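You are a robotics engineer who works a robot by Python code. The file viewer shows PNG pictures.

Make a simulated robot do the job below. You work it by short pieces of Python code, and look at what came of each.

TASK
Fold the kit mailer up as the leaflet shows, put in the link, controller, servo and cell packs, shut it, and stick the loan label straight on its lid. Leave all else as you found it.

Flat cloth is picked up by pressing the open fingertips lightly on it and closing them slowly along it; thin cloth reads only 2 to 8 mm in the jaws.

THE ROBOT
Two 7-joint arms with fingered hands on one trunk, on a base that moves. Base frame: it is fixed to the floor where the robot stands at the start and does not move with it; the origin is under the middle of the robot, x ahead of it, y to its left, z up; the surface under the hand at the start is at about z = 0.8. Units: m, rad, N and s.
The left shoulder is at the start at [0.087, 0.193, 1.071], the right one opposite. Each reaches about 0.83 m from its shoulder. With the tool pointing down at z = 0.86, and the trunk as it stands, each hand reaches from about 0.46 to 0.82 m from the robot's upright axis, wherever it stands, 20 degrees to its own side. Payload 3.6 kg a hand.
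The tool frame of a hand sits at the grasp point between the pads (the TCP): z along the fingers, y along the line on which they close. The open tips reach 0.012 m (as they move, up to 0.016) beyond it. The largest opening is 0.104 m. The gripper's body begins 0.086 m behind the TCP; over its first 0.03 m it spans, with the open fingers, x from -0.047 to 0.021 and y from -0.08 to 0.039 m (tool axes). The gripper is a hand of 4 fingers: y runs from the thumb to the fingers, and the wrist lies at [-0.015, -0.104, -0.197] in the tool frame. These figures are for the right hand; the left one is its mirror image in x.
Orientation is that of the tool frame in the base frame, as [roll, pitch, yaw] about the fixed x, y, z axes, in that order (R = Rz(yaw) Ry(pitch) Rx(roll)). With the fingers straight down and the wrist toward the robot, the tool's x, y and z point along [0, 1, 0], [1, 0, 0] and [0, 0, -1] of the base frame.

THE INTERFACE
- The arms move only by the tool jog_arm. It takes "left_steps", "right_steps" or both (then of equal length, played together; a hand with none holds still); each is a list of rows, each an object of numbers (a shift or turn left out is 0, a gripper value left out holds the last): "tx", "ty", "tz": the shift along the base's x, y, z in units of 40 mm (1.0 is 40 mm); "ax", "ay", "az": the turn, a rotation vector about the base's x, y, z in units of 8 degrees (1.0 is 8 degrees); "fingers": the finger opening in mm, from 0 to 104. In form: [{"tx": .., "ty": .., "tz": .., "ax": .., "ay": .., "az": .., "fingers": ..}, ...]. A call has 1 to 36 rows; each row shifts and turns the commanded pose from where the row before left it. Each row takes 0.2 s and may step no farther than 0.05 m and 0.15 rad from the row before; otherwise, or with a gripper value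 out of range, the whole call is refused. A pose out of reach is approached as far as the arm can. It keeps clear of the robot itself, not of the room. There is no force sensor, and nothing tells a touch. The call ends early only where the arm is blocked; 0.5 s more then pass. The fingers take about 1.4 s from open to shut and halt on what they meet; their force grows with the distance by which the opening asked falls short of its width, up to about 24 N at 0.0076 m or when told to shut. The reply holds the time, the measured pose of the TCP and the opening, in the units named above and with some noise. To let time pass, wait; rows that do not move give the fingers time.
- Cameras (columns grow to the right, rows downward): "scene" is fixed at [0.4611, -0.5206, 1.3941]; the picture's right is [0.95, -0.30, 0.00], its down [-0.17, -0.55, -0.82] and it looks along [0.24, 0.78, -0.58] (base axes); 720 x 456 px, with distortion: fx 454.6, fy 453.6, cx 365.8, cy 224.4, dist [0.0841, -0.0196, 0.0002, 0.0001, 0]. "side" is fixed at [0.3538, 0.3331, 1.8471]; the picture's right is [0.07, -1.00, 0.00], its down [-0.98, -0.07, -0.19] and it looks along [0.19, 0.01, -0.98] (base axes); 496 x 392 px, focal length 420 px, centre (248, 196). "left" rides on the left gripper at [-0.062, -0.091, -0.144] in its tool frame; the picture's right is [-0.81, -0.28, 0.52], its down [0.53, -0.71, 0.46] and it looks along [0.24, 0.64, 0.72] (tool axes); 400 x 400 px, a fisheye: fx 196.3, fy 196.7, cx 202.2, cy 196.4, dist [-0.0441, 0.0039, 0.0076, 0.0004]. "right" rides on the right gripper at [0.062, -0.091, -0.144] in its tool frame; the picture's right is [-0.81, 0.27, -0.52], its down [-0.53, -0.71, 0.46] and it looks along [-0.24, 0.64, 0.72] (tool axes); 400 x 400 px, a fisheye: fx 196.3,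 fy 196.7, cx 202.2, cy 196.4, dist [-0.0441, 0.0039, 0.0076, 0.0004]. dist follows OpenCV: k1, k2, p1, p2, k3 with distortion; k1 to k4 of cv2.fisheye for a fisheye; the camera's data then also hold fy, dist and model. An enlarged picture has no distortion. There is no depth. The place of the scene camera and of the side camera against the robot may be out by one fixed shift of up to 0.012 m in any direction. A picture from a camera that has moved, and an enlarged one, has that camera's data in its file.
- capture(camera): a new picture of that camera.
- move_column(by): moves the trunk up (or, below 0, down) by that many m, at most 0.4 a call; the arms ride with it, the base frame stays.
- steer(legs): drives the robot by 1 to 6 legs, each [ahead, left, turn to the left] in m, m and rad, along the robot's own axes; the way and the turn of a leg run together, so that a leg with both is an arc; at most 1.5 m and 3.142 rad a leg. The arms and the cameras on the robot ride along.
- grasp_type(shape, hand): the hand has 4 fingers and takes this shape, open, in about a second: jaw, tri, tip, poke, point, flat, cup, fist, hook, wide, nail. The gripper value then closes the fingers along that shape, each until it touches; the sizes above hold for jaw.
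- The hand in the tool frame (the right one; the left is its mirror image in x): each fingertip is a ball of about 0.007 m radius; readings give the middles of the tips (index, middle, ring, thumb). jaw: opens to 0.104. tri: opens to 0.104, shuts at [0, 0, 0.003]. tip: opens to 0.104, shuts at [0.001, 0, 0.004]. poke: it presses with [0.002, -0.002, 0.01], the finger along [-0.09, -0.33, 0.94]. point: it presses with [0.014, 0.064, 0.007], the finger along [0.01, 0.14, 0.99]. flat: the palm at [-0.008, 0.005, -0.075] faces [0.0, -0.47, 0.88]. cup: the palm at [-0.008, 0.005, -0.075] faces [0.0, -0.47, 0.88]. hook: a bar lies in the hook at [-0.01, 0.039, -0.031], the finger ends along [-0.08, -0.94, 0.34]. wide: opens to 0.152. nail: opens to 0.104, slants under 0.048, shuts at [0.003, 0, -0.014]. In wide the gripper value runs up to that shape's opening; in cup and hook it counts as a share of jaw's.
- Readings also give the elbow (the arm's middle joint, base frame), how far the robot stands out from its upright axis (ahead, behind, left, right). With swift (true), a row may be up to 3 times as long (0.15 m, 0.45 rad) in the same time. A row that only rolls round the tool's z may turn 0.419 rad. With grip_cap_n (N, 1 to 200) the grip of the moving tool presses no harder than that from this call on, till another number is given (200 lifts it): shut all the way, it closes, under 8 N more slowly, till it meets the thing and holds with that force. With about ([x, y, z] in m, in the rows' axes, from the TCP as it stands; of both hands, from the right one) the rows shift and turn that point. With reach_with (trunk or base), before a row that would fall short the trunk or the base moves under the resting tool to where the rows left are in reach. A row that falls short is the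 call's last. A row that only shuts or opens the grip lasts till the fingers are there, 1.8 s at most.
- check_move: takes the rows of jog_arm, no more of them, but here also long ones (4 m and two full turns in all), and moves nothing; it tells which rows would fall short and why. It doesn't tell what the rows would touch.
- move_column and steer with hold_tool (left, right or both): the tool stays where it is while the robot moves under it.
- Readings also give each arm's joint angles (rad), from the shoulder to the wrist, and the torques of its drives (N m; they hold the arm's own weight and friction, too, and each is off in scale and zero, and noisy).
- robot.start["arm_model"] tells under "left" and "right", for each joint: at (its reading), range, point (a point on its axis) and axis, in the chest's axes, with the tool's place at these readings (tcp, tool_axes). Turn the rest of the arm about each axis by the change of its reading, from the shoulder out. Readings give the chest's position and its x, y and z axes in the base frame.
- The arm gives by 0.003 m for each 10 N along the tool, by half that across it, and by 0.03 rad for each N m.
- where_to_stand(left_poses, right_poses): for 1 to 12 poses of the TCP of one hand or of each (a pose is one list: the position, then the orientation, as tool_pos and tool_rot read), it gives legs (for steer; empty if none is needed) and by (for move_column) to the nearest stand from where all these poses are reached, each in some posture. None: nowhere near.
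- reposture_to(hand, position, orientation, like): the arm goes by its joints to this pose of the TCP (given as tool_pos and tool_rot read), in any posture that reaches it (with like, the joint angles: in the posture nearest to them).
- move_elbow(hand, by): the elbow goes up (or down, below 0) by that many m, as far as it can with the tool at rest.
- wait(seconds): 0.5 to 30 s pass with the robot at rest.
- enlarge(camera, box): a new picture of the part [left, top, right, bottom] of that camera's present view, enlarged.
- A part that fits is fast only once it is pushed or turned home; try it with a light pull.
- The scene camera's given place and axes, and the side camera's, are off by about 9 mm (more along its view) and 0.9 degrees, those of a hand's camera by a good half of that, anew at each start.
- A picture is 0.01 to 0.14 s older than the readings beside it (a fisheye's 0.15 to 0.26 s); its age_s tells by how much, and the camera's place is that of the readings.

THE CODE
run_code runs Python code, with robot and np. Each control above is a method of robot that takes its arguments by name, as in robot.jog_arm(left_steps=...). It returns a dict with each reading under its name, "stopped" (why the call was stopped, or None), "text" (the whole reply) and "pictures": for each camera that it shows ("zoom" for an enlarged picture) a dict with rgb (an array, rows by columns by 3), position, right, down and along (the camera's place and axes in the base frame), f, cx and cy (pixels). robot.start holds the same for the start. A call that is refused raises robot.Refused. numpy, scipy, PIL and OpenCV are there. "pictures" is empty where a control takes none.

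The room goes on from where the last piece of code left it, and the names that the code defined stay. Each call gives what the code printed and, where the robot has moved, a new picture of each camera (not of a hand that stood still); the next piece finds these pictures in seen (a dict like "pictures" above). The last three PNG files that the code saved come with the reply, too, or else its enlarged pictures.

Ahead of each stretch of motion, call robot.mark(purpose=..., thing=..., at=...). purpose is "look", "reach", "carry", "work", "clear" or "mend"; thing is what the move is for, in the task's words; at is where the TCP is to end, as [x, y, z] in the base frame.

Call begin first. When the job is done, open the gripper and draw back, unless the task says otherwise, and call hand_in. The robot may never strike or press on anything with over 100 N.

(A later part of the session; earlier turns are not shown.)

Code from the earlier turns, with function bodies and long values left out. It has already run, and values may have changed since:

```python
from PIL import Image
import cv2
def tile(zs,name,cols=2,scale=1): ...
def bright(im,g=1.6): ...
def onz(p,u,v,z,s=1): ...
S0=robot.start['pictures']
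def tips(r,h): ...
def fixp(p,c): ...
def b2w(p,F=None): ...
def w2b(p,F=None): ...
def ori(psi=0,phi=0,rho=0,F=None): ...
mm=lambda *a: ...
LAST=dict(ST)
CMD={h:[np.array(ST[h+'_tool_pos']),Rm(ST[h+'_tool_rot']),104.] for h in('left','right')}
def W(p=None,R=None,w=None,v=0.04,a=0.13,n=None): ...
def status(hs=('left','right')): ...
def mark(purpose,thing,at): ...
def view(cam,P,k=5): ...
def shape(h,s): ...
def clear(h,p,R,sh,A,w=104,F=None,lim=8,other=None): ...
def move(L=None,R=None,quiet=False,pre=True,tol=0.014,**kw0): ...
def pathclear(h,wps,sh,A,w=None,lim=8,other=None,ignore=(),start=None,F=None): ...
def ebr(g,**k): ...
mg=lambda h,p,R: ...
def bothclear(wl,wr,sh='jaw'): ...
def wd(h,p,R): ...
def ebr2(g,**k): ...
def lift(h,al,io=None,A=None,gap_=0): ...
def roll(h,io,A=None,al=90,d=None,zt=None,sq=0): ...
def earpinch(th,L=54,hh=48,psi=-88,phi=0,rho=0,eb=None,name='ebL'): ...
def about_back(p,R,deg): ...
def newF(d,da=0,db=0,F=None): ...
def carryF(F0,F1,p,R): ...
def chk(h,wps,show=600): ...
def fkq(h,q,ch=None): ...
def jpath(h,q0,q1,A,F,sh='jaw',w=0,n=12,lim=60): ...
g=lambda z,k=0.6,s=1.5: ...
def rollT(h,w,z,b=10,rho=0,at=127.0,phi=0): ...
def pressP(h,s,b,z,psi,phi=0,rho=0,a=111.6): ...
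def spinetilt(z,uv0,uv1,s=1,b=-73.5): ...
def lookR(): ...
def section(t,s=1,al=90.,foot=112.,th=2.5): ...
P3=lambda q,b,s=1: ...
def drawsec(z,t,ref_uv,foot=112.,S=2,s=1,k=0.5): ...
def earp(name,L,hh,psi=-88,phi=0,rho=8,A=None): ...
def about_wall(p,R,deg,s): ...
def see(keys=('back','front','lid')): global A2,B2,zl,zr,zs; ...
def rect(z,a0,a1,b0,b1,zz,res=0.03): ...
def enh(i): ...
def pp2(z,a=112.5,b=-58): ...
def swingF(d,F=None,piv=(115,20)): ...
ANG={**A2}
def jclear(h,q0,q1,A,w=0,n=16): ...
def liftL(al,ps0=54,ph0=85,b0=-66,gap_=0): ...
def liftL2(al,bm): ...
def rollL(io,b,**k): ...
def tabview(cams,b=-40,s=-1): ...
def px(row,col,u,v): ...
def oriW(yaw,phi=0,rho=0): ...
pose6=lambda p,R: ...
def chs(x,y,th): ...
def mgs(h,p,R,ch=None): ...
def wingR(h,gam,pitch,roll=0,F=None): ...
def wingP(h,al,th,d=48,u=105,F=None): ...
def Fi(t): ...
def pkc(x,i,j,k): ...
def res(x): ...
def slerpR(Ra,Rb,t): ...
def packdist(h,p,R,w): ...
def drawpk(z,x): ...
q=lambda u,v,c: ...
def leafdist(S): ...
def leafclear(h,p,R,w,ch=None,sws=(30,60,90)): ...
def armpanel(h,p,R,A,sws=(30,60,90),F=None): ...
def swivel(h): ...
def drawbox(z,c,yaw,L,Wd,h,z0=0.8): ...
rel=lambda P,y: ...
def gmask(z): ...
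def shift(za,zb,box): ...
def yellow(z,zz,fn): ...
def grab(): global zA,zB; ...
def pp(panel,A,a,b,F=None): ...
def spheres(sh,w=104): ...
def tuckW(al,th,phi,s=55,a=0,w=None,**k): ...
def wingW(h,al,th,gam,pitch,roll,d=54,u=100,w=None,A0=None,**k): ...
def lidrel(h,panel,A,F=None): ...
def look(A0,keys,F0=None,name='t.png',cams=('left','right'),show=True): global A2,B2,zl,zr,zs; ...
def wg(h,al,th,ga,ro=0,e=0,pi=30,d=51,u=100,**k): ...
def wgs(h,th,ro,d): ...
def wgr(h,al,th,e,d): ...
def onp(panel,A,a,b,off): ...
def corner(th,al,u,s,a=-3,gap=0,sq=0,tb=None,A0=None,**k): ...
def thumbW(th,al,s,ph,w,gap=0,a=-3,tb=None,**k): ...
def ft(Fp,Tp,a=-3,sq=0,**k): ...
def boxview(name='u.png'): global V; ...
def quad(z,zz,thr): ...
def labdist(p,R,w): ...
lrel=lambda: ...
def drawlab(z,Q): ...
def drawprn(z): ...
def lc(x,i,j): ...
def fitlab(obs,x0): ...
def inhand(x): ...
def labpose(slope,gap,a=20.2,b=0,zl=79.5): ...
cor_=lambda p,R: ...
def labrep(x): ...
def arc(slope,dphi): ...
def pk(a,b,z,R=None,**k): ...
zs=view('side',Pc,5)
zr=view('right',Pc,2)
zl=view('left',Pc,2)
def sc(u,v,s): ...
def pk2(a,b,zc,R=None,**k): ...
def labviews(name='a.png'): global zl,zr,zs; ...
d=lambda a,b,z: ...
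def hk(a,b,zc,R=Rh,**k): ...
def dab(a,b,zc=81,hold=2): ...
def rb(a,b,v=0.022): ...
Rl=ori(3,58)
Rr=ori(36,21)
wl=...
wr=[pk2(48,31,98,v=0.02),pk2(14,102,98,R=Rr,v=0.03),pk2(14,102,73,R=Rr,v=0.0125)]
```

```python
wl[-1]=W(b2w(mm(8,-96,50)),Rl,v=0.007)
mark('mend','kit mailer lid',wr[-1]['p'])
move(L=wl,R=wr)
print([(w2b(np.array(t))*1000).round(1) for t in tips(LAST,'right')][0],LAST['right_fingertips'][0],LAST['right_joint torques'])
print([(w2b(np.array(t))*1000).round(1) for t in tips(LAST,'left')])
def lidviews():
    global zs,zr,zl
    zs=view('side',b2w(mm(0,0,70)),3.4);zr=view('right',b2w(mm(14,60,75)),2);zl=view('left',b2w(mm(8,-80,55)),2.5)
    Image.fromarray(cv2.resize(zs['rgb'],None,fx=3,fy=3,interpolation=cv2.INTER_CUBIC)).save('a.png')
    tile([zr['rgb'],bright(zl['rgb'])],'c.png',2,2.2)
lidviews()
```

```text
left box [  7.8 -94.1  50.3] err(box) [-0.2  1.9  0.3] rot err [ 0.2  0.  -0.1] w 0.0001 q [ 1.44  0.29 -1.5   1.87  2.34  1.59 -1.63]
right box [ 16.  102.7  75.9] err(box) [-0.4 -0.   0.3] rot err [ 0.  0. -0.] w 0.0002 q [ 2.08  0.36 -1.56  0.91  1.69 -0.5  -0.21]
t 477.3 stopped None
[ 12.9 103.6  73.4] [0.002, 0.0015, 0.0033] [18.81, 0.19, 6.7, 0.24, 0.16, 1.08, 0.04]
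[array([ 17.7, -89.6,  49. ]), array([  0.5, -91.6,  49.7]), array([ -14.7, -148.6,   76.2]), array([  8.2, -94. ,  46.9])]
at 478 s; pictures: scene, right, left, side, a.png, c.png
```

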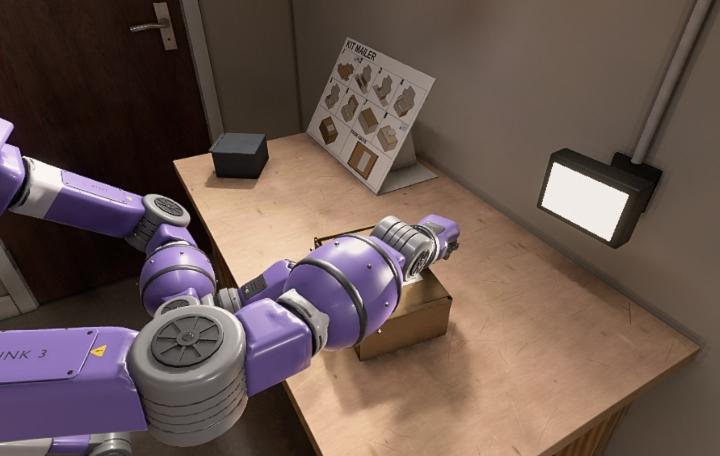

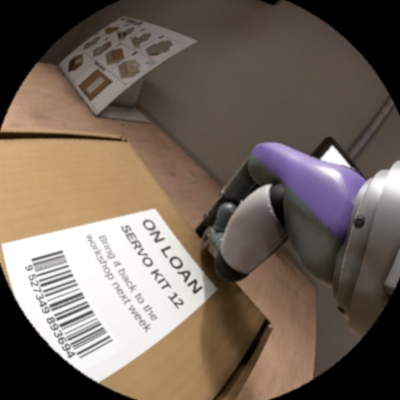

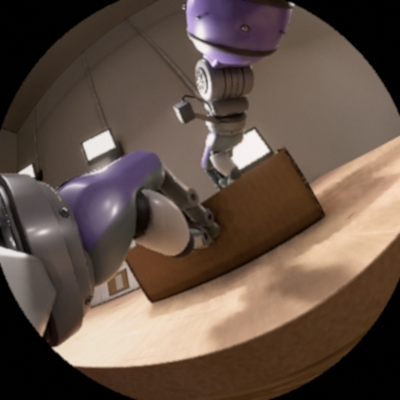

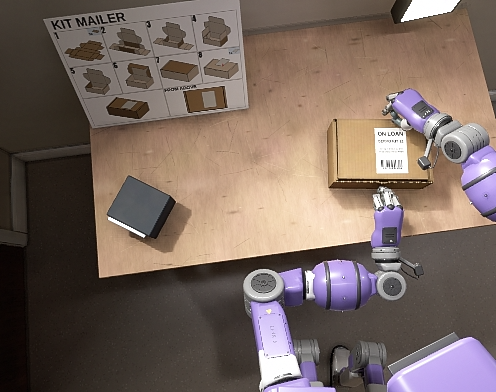

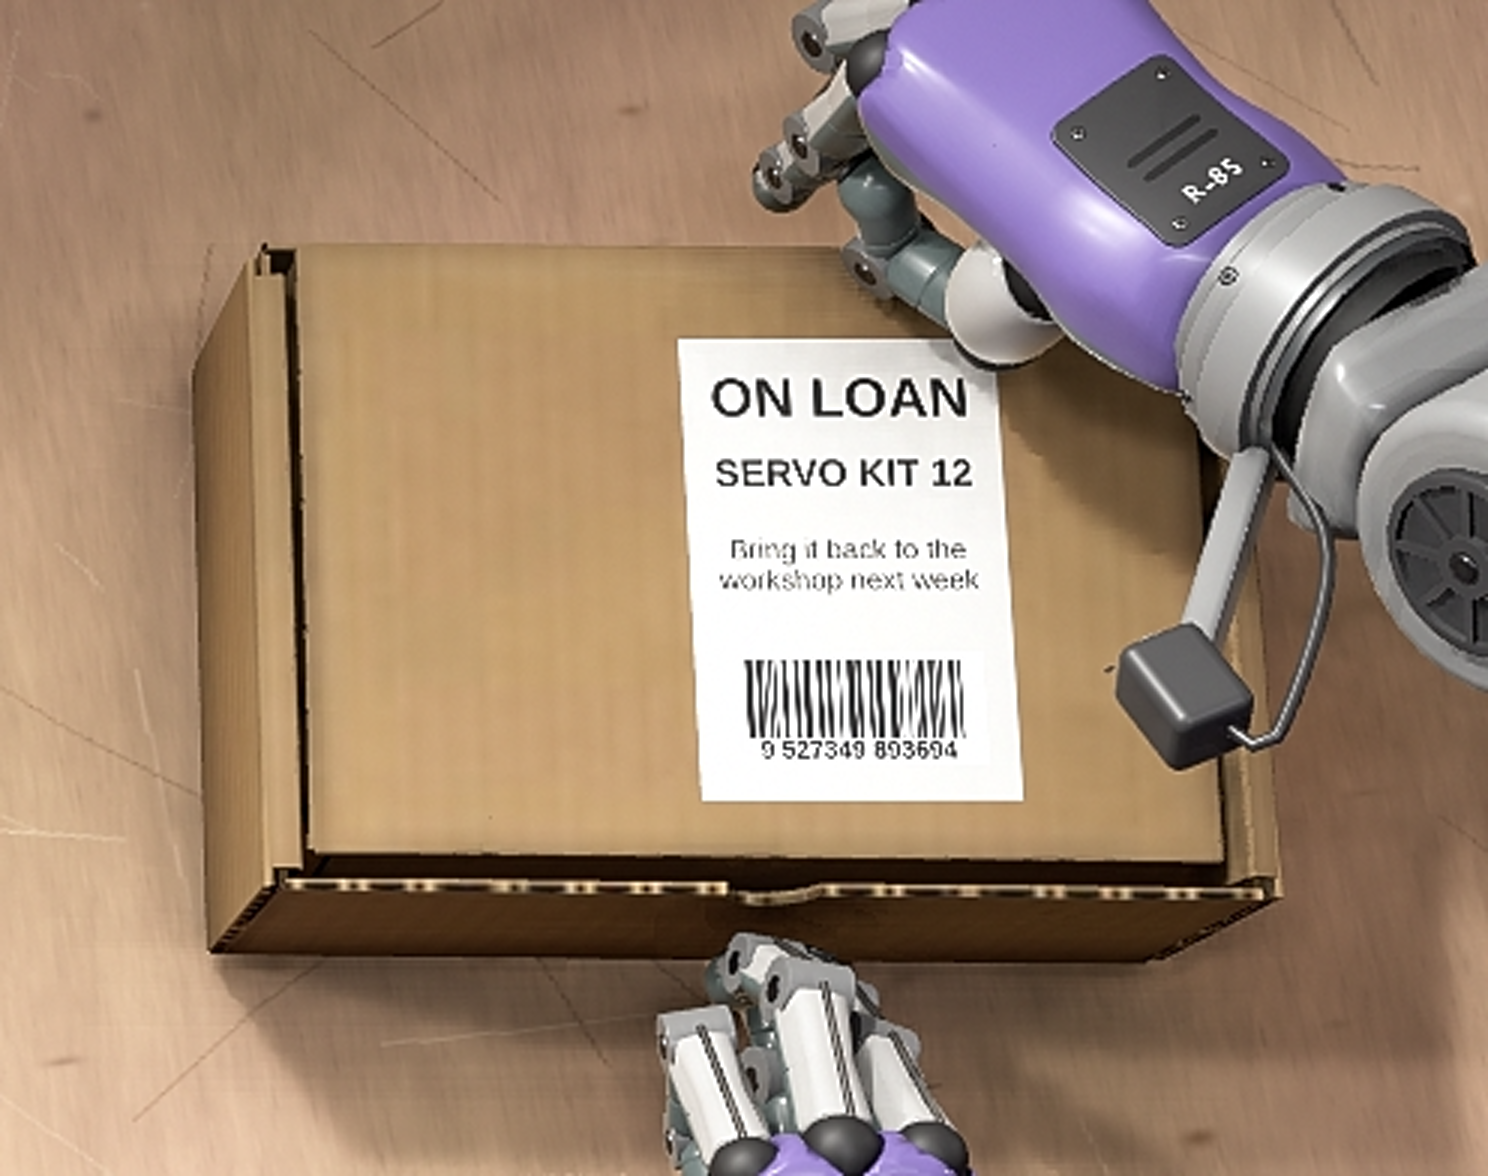

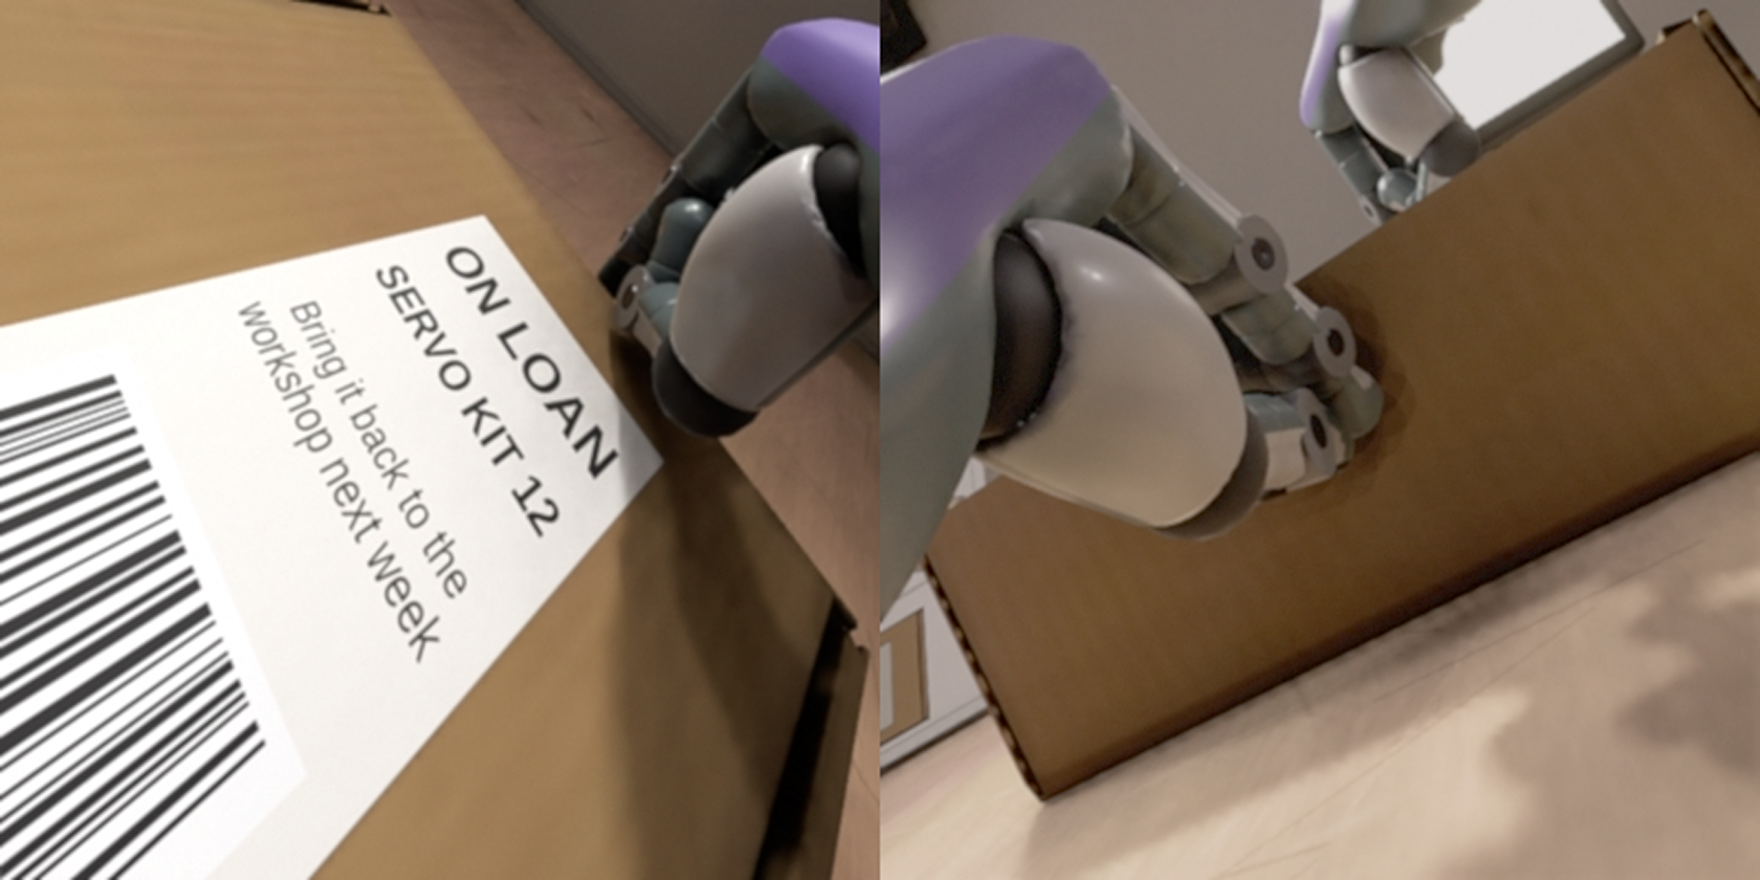

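```python
wl=[W(b2w(mm(8,-94,50)),Rl,v=0.003)]
wr=[pk2(14,93,73,R=Rr,v=0.01),pk2(14,81,73,R=Rr,v=0.003)]
mark('mend','kit mailer lid',wr[-1]['p'])
move(L=wl,R=wr)
print([(w2b(np.array(t))*1000).round(1) for t in tips(LAST,'right')][0],LAST['right_fingertips'][0],LAST['right_joint torques'])
print([(w2b(np.array(t))*1000).round(1) for t in tips(LAST,'left')])
lidviews()
```

```text
left box [  6.4 -93.6  49.9] err(box) [-1.6  0.4 -0.1] rot err [ 0.2  0.  -0.3] w 0.0001 q [ 1.44  0.3  -1.49  1.87  2.34  1.59 -1.63]
right box [16.1 82.9 77.1] err(box) [-0.4  1.2  1.5] rot err [ 0.1 -0.  -0. ] w 0.0002 q [ 2.13  0.44 -1.68  1.09  1.6  -0.44 -0.  ]
t 479.0 stopped None
[12.9 84.  73.2] [0.0019, 0.0012, 0.0046] [17.86, -0.72, 7.74, -0.18, 0.27, 0.82, 0.02]
[array([ 16.9, -91.1,  46.4]), array([  -3.8, -100.1,   44.3]), array([ -15.9, -152.9,   81.8]), array([  7.7, -91.2,  56.7])]
at 479 s; pictures: scene, right, side, a.png, c.png
```

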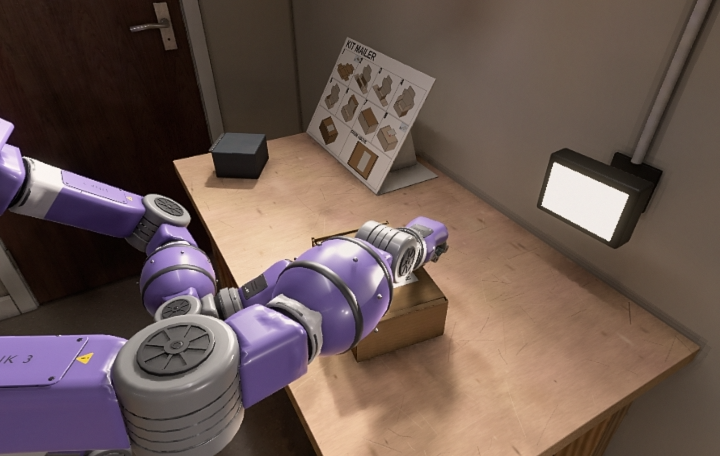

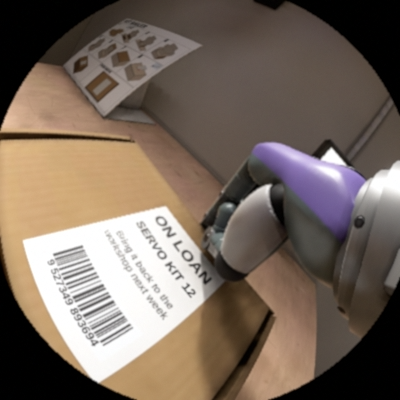

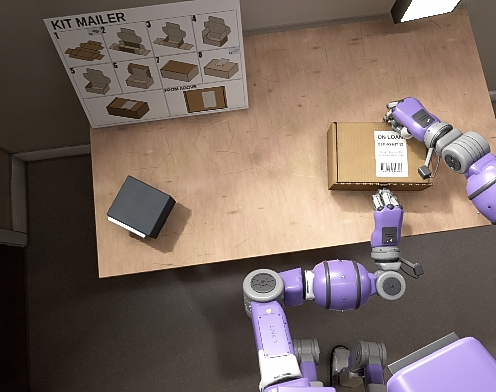

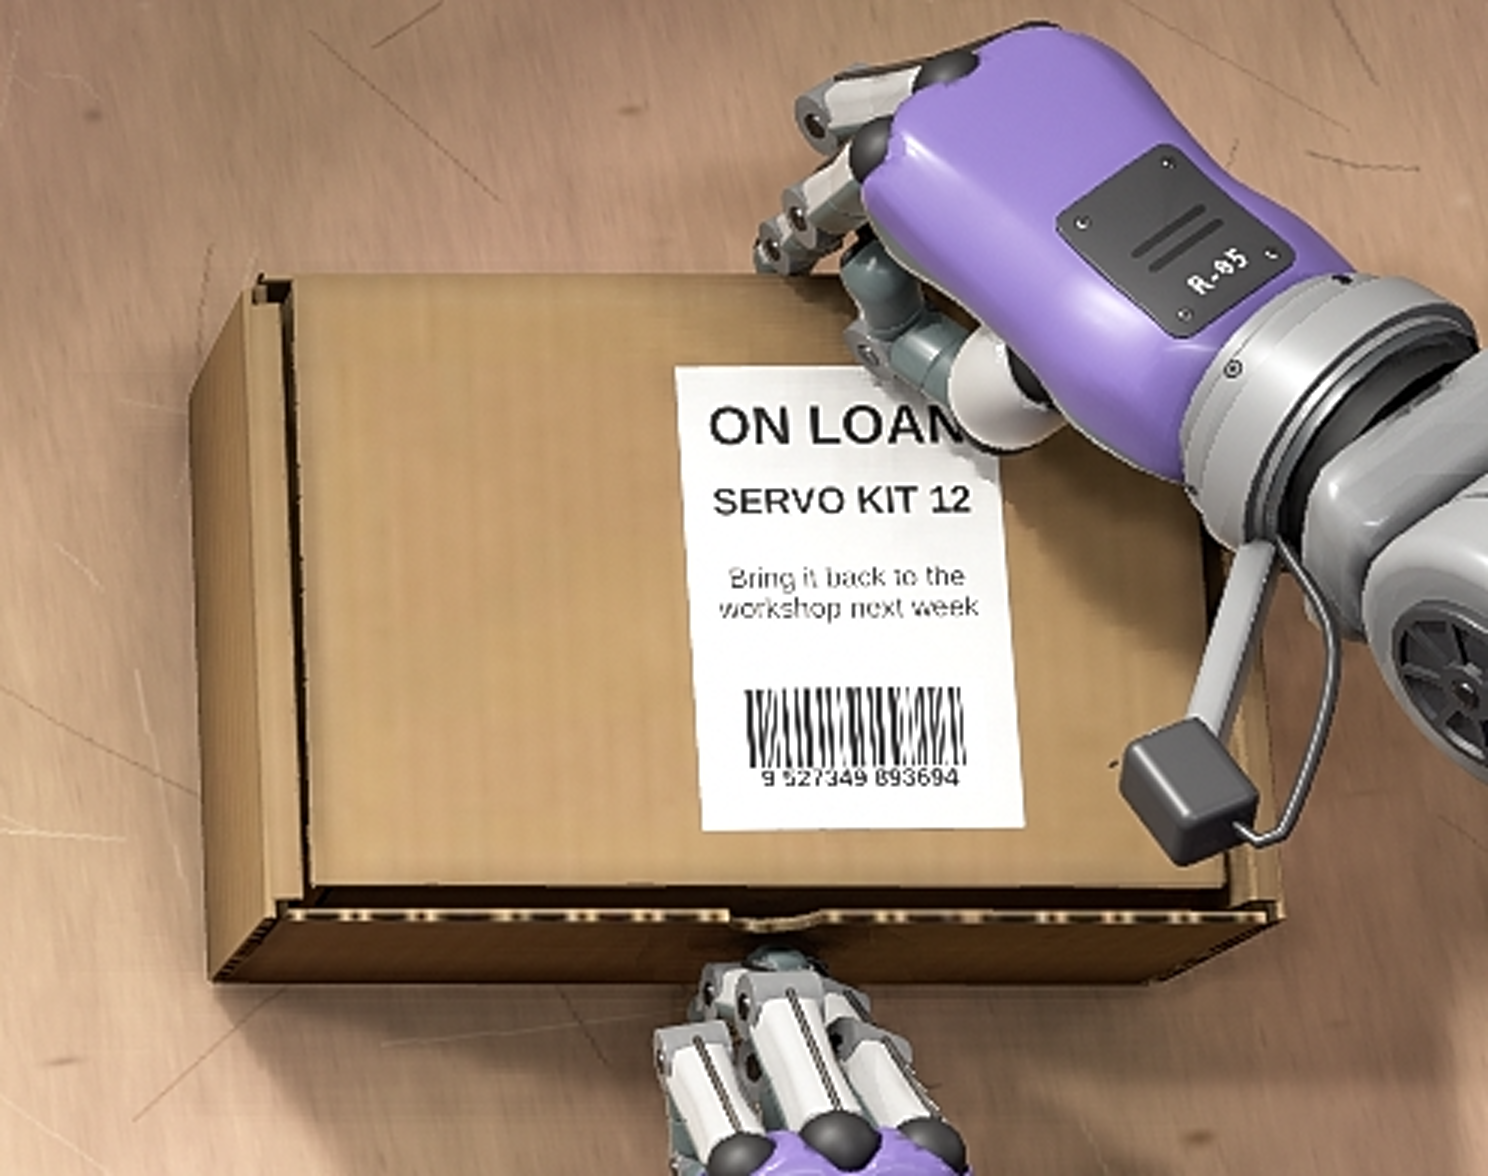

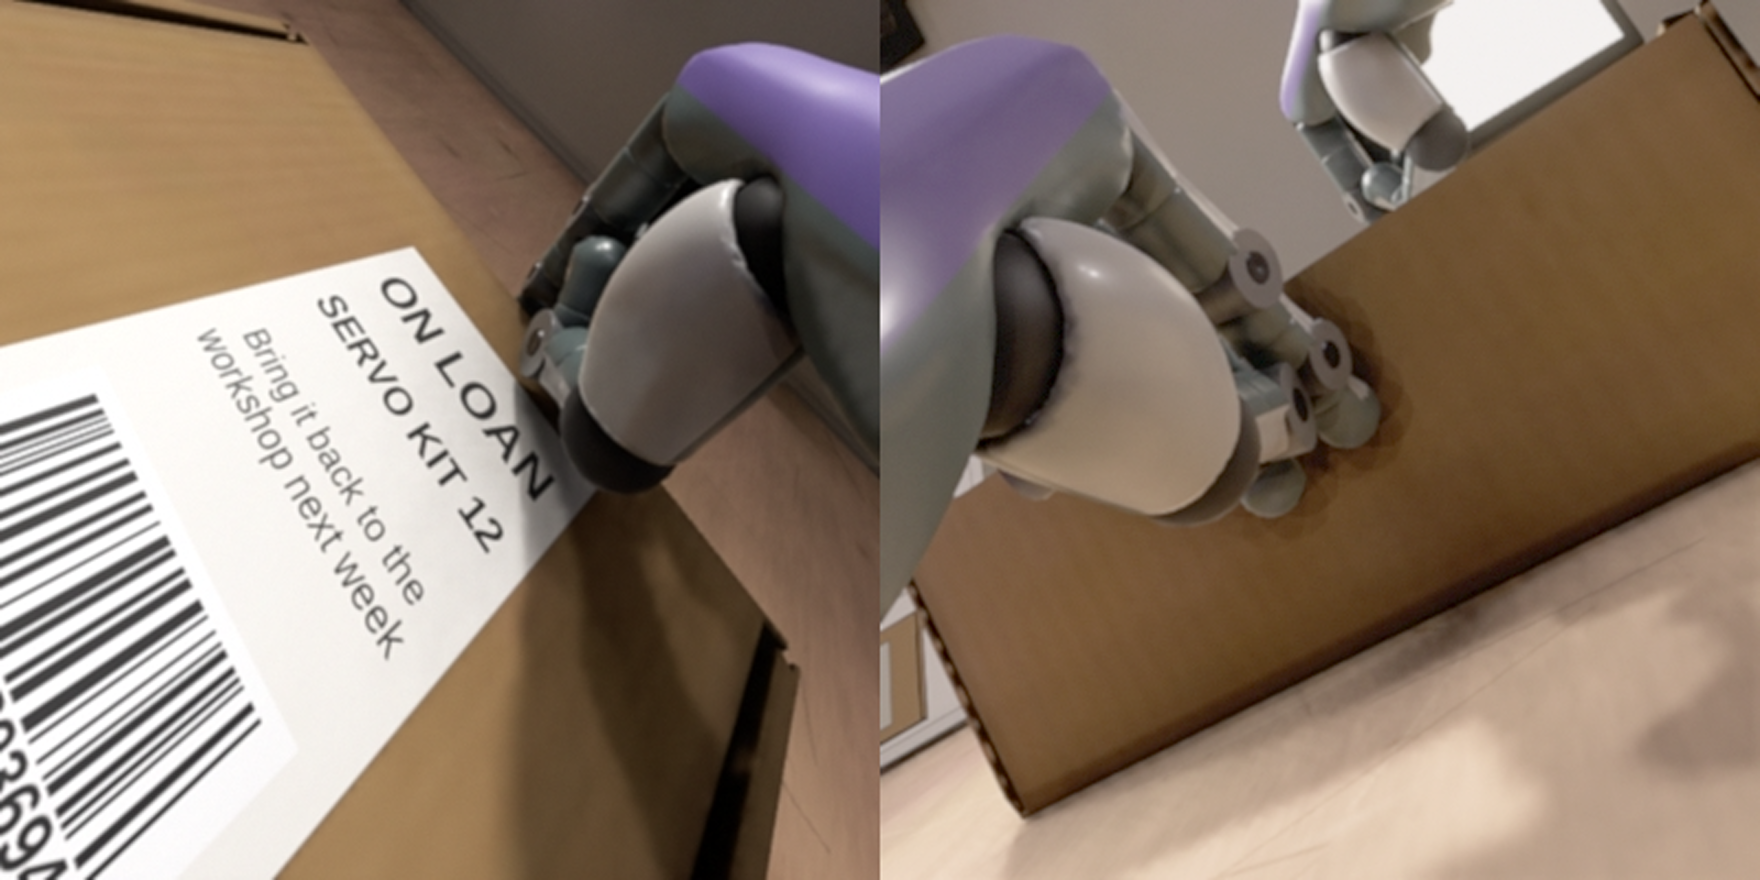

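```python
wl=[W(b2w(mm(8,-92,50)),Rl,v=0.001)]
wr=[pk2(14,73,73,R=Rr,v=0.0027)]
mark('mend','kit mailer lid',wr[-1]['p'])
move(L=wl,R=wr)
print([(w2b(np.array(t))*1000).round(1) for t in tips(LAST,'right')][0],LAST['right_fingertips'][0],LAST['right_joint torques'])
print([(w2b(np.array(t))*1000).round(1) for t in tips(LAST,'left')])
lidviews()
```

```text
left box [  7.2 -91.9  51.2] err(box) [-0.8  0.1  1.2] rot err [ 0.3 -0.1 -0.4] w 0.0001 q [ 1.45  0.3  -1.51  1.86  2.35  1.6  -1.61]
right box [16.7 75.2 76.8] err(box) [0.2 1.5 1.2] rot err [-0.1  0.2 -0. ] w 0.0002 q [ 2.14  0.47 -1.7   1.14  1.56 -0.42  0.06]
t 480.6 stopped None
[12.9 77.3 73.9] [0.0018, 0.0026, 0.0041] [17.06, -0.86, 7.21, 0.92, 0.42, 0.62, 0.08]
[array([ 14.6, -91. ,  48.3]), array([ -2.5, -99.9,  44.8]), array([ -14.4, -150.5,   81.1]), array([  6. , -90.4,  58.2])]
at 481 s; pictures: scene, right, side, a.png, c.png
```

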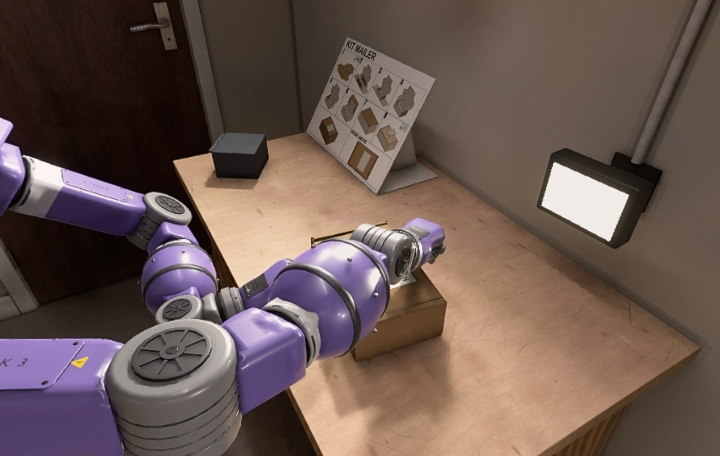

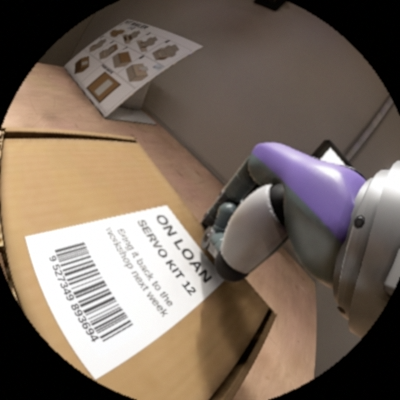

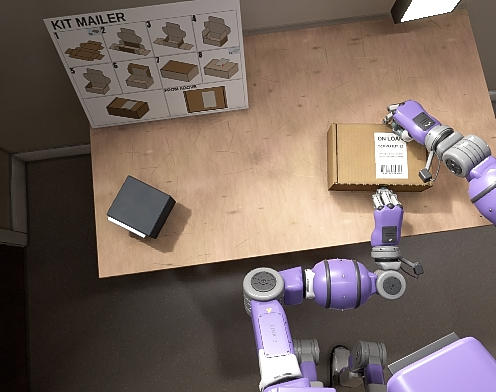

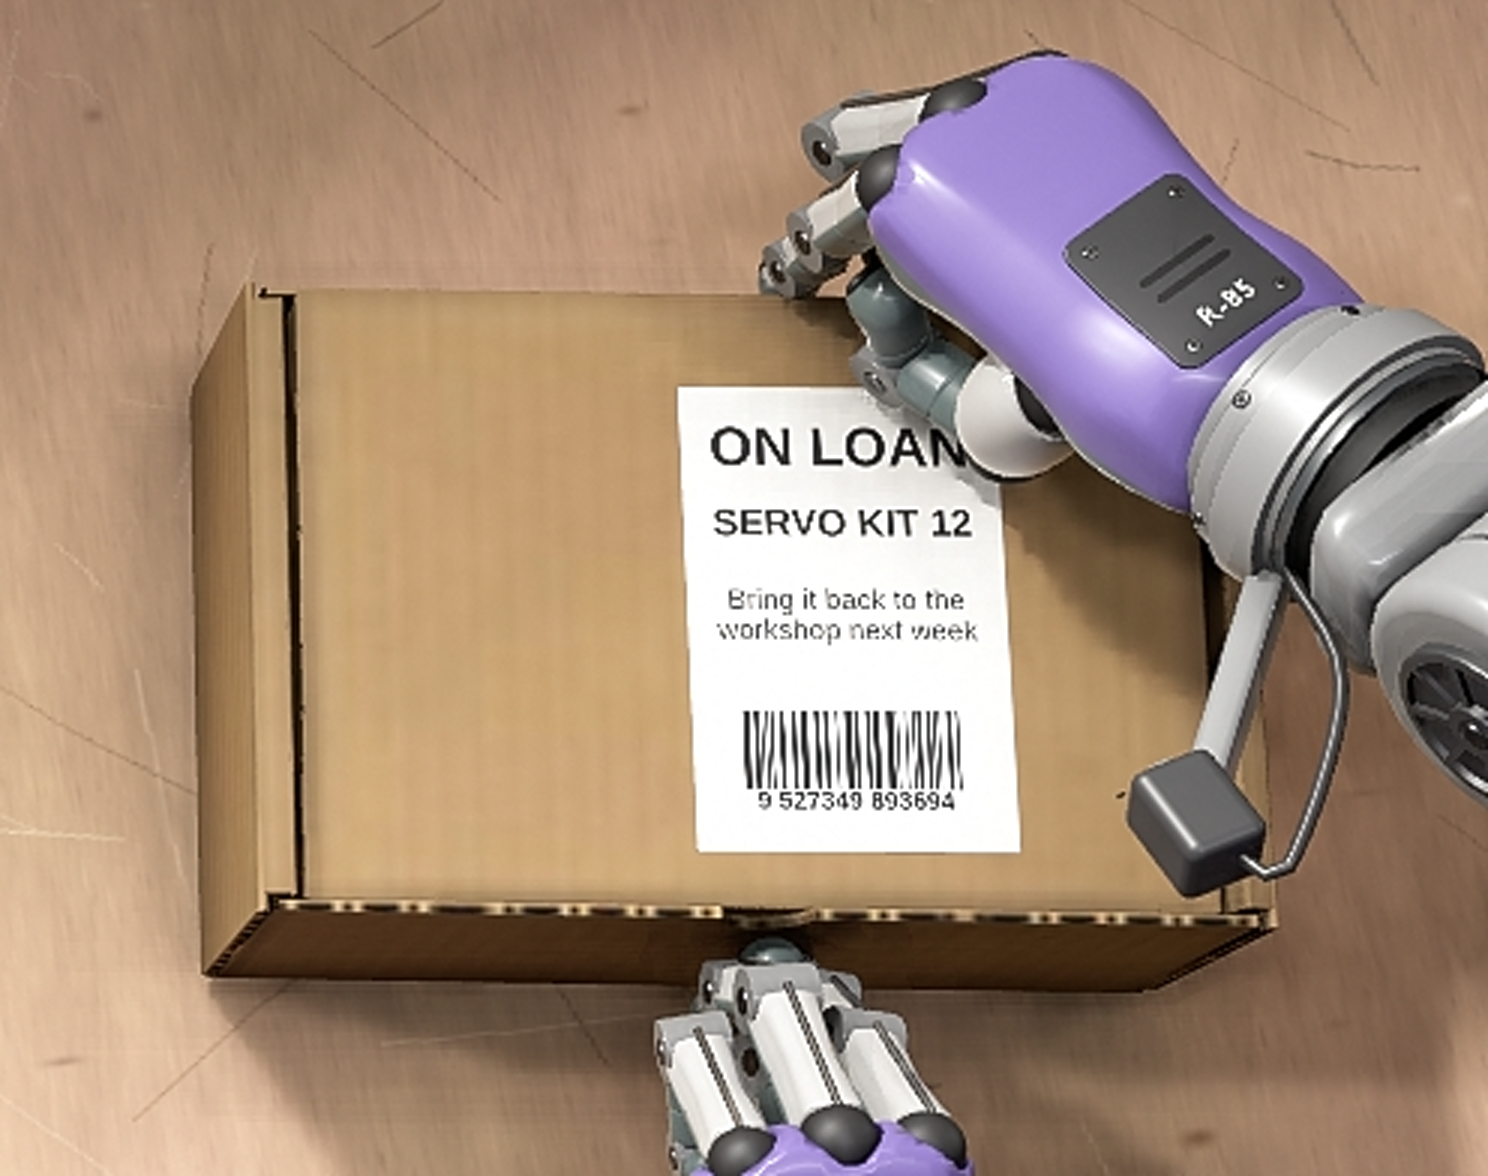

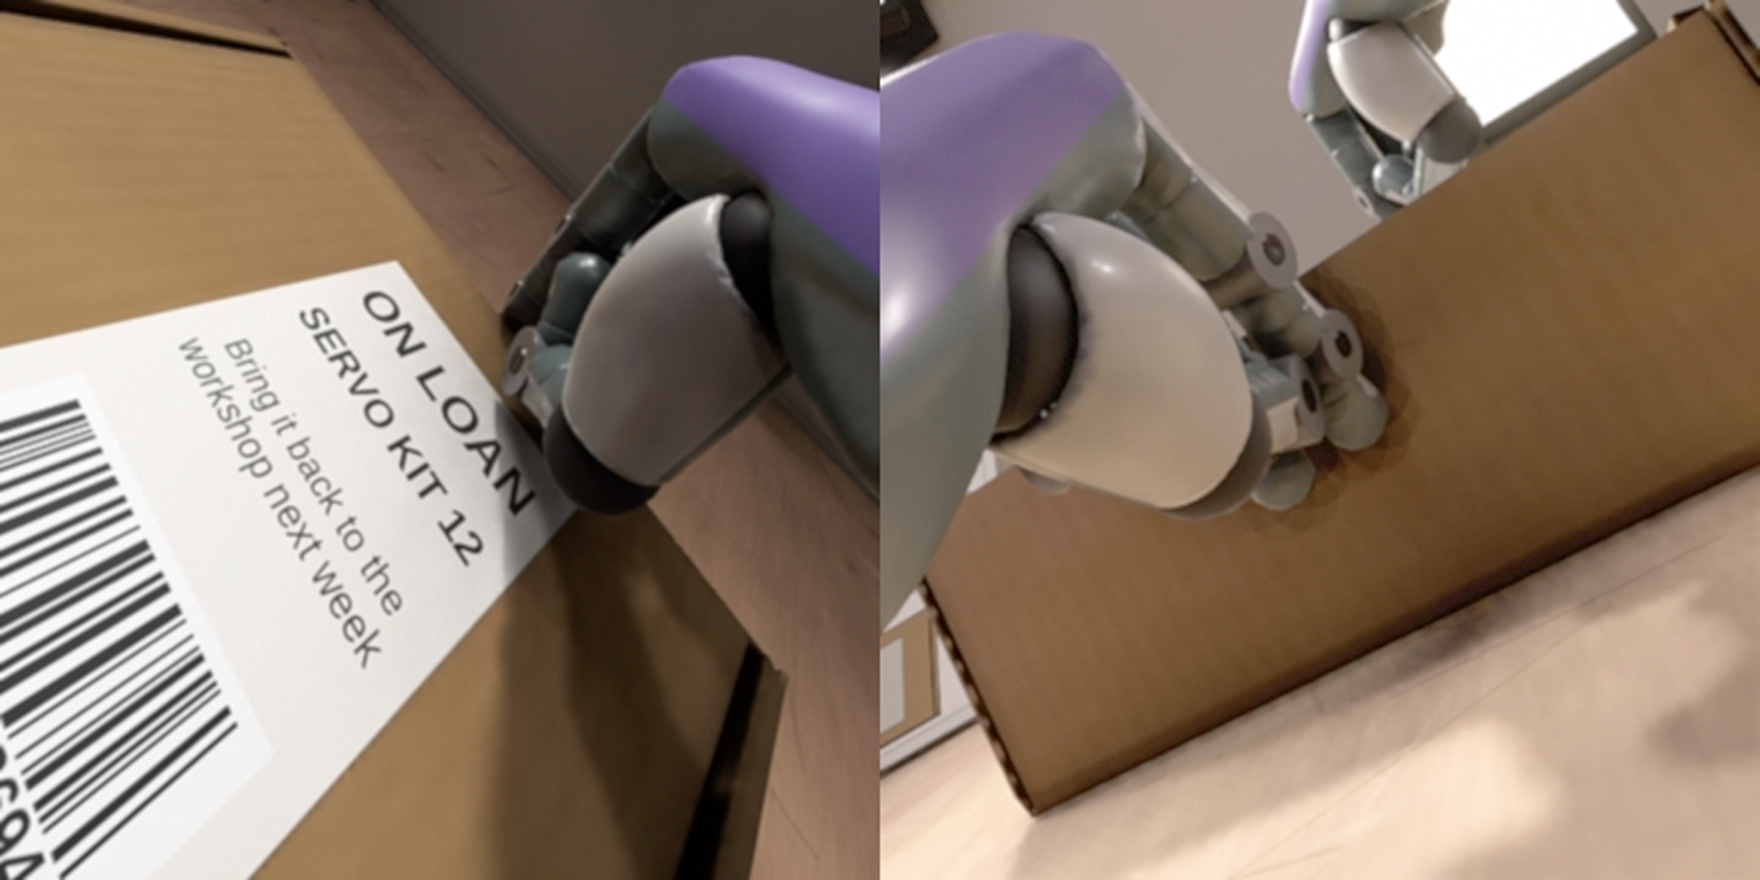

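```python
wl=[W(b2w(mm(8,-100,52)),Rl,v=0.008),W(b2w(mm(-5,-122,85)),Rl,w=25)]
wr=[pk2(14,84,74,R=Rr,v=0.011),pk2(20,82,112,R=Rr)]
mark('clear','kit mailer',wr[-1]['p'])
move(L=wl,R=wr)
zs=view('side',b2w(mm(0,0,70)),3.4);zl=view('left',b2w(mm(20,-80,70)),1.6);zr=view('right',b2w(mm(14,-20,75)),1.3)
Image.fromarray(cv2.resize(zs['rgb'],None,fx=3,fy=3,interpolation=cv2.INTER_CUBIC)).save('a.png')
tile([zr['rgb'],bright(zl['rgb'])],'c.png',2,2.2)
```

```text
left box [  -7.3 -123.    85.4] err(box) [-2.3 -1.   0.4] rot err [ 0.2 -0.  -0.1] w 0.0171 q [ 1.45  0.34 -1.48  2.06  2.35  1.69 -1.74]
right box [ 22.1  83.  114.2] err(box) [-0.3  0.3 -0.4] rot err [ 0. -0.  0.] w 0.0002 q [ 2.18  0.46 -1.63  1.1   1.62 -0.52 -0.02]
t 481.9 stopped None
at 482 s; pictures: scene, right, left, side, a.png, c.png
```

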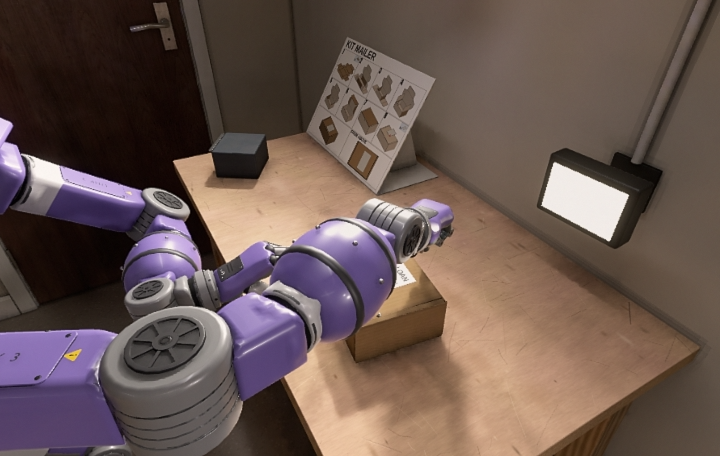

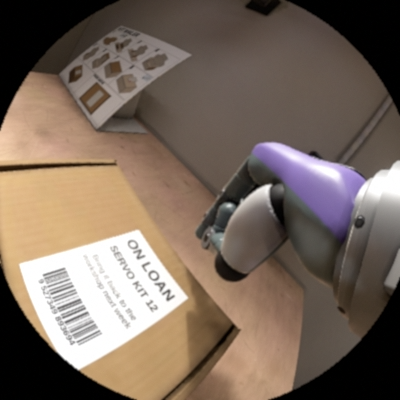

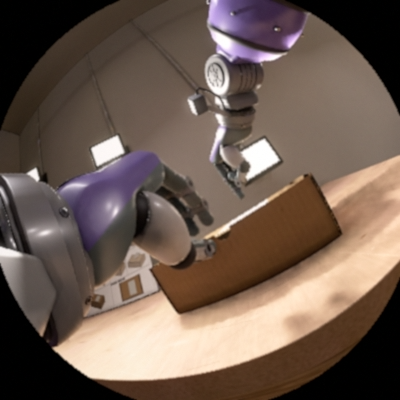

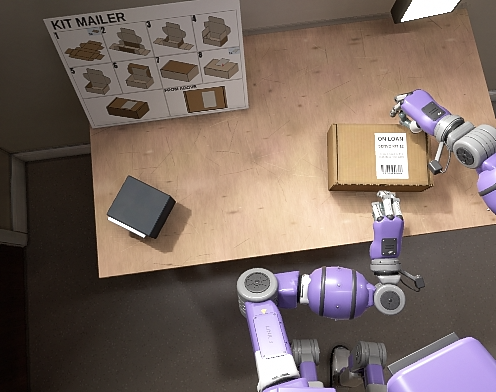

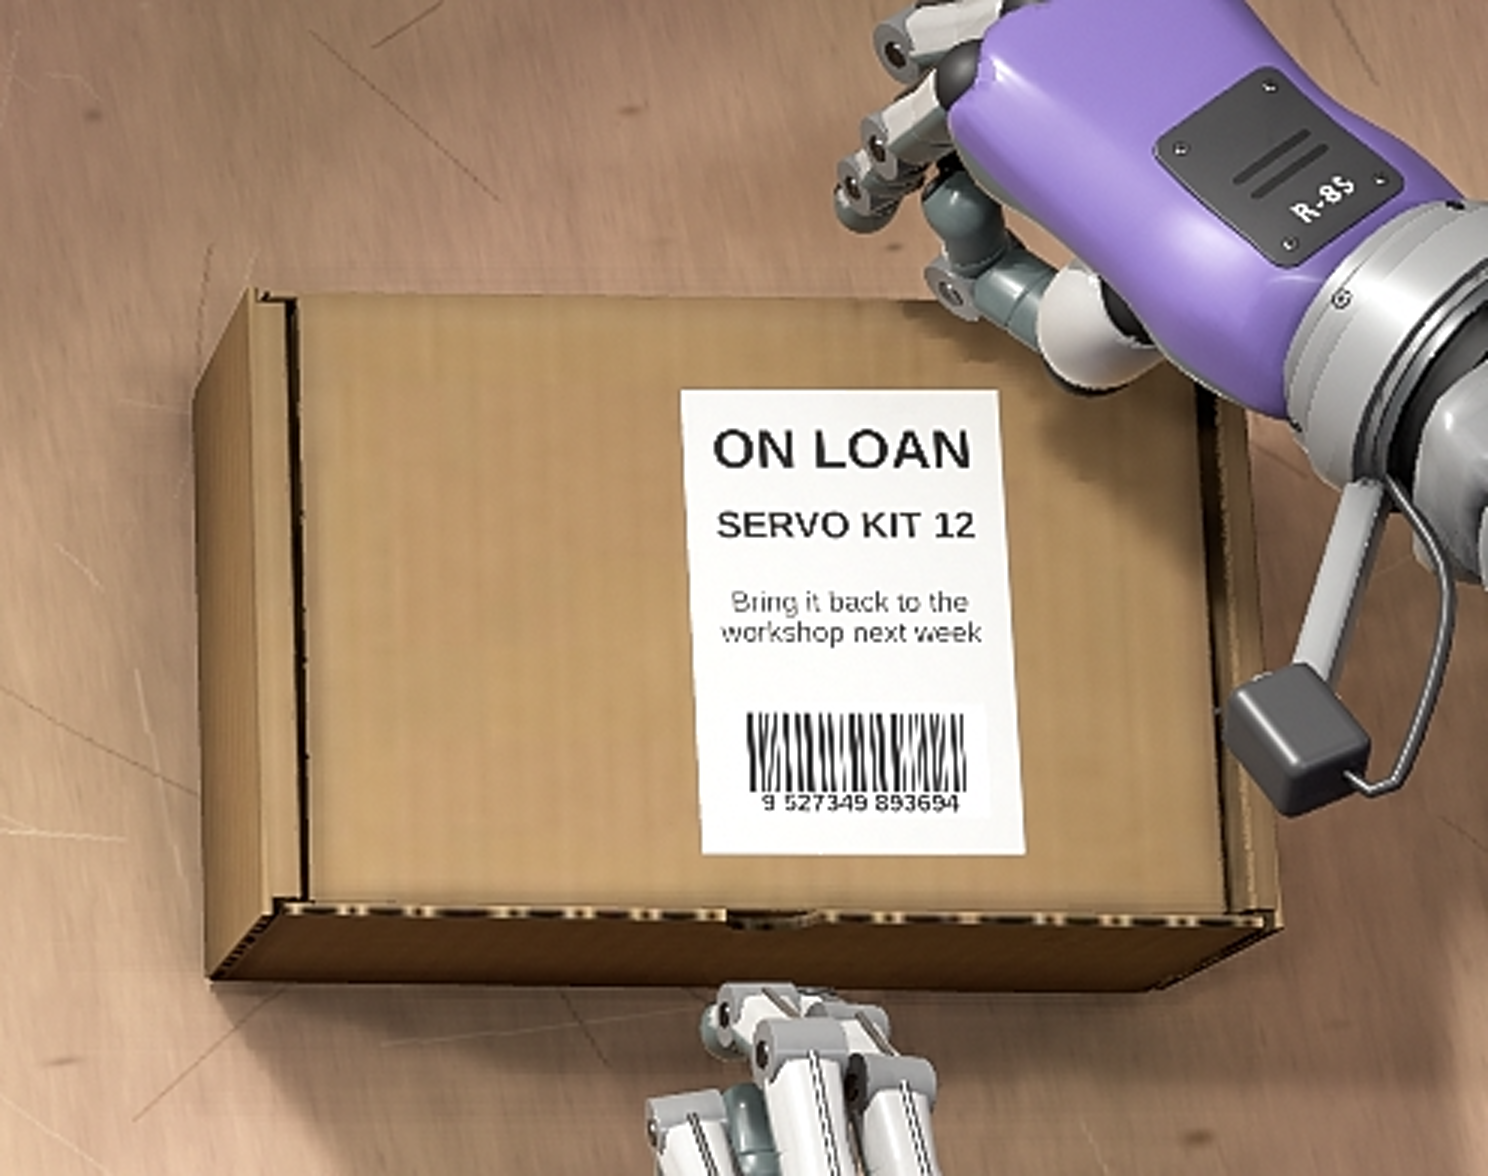

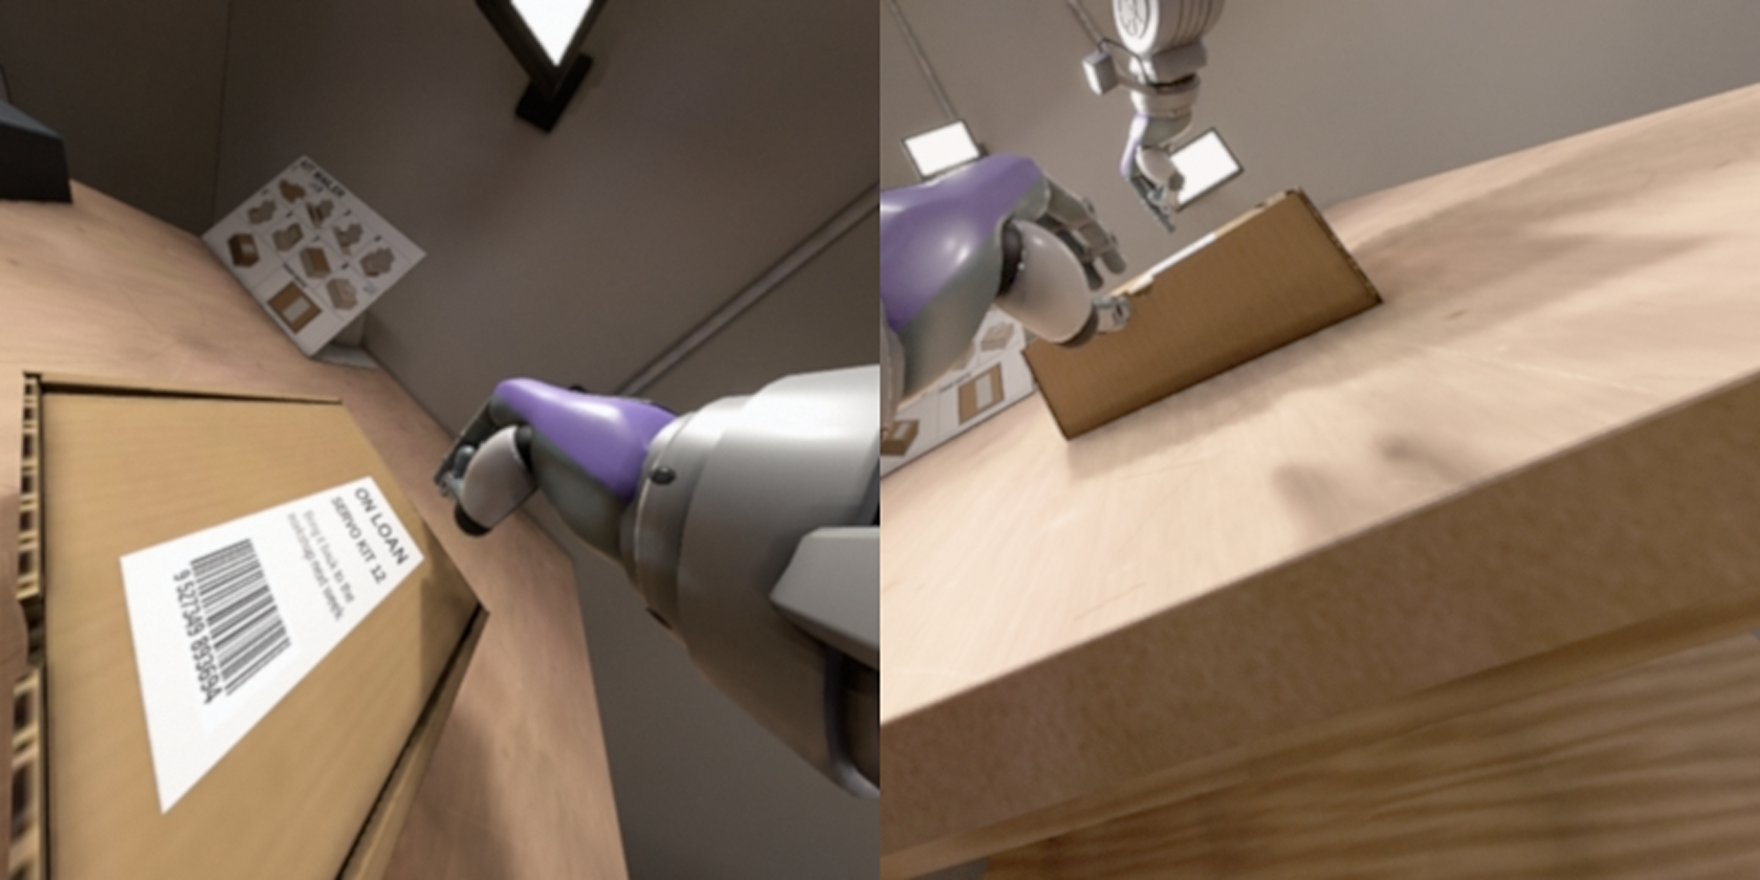

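```python
wl=[W(b2w(mm(-40,-128,140)),ori(4,64),w=55),W(b2w(mm(-170,-100,230)),ori(5,75),w=104)]
wr=[W(b2w(mm(60,45,165)),ori(35,27)),W(b2w(mm(230,-130,230)),ori(30,42))]
chk('left',wl,120);chk('right',wr,120);pathclear('left',wl,'tri',ANG,lim=25);pathclear('right',wr,'jaw',ANG,w=0,lim=25);bothclear(wl,wr,'tri')
mark('clear','kit mailer',wr[-1]['p'])
move(L=wl,R=wr)
shape('right','jaw');status()
zs=view('side',b2w(mm(0,0,70)),3.4);zc=view('scene',b2w(mm(0,-5,40)),4)
Image.fromarray(cv2.resize(zs['rgb'],None,fx=3,fy=3,interpolation=cv2.INTER_CUBIC)).save('a.png')
Image.fromarray(cv2.resize(zc['rgb'],None,fx=2,fy=2,interpolation=cv2.INTER_CUBIC)).save('b.png')
zl=view('left',b2w(mm(0,-20,50)),1.8);zr=view('right',b2w(mm(0,-20,50)),2.2)
tile([bright(zr['rgb']),bright(zl['rgb'])],'c.png',2,2.2)
```

```text
every row is in reach
left 
every row is in reach
right 
left worst {}
right worst {}
hands apart 90
left box [-172.8 -100.6  230.4] err(box) [-2.8 -0.6  0.4] rot err [ 0.3  0.3 -0.2] w 0.1036 q [ 1.54  0.89 -1.26  2.37  2.36  1.45 -1.67]
right box [ 230.5 -129.4  231.7] err(box) [0.5 0.6 1.7] rot err [ 0.1 -0.  -0.1] w 0.0002 q [ 2.35  1.57 -1.63  2.13  1.59 -0.3   0.05]
t 484.3 stopped None
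right jaw 0.0936 [[5.0, 56.3, 3.8], [-11.3, 50.4, 3.8], [-28.2, 53.0, 1.6], [-0.3, -56.9, 2.9]] None
left box [-172.6 -100.5  230.2] err(box) [-2.6 -0.5  0.2] rot err [ 0.3  0.3 -0.1] w 0.1037 q [ 1.54  0.89 -1.26  2.37  2.36  1.45 -1.67]
right box [ 230.6 -129.6  231.7] err(box) [0.6 0.4 1.7] rot err [ 0.1 -0.  -0.1] w 0.0936 q [ 2.35  1.57 -1.63  2.13  1.59 -0.3   0.05]
t 485.2 stopped None
at 485 s; pictures: scene, right, left, side, a.png, b.png, c.png
```

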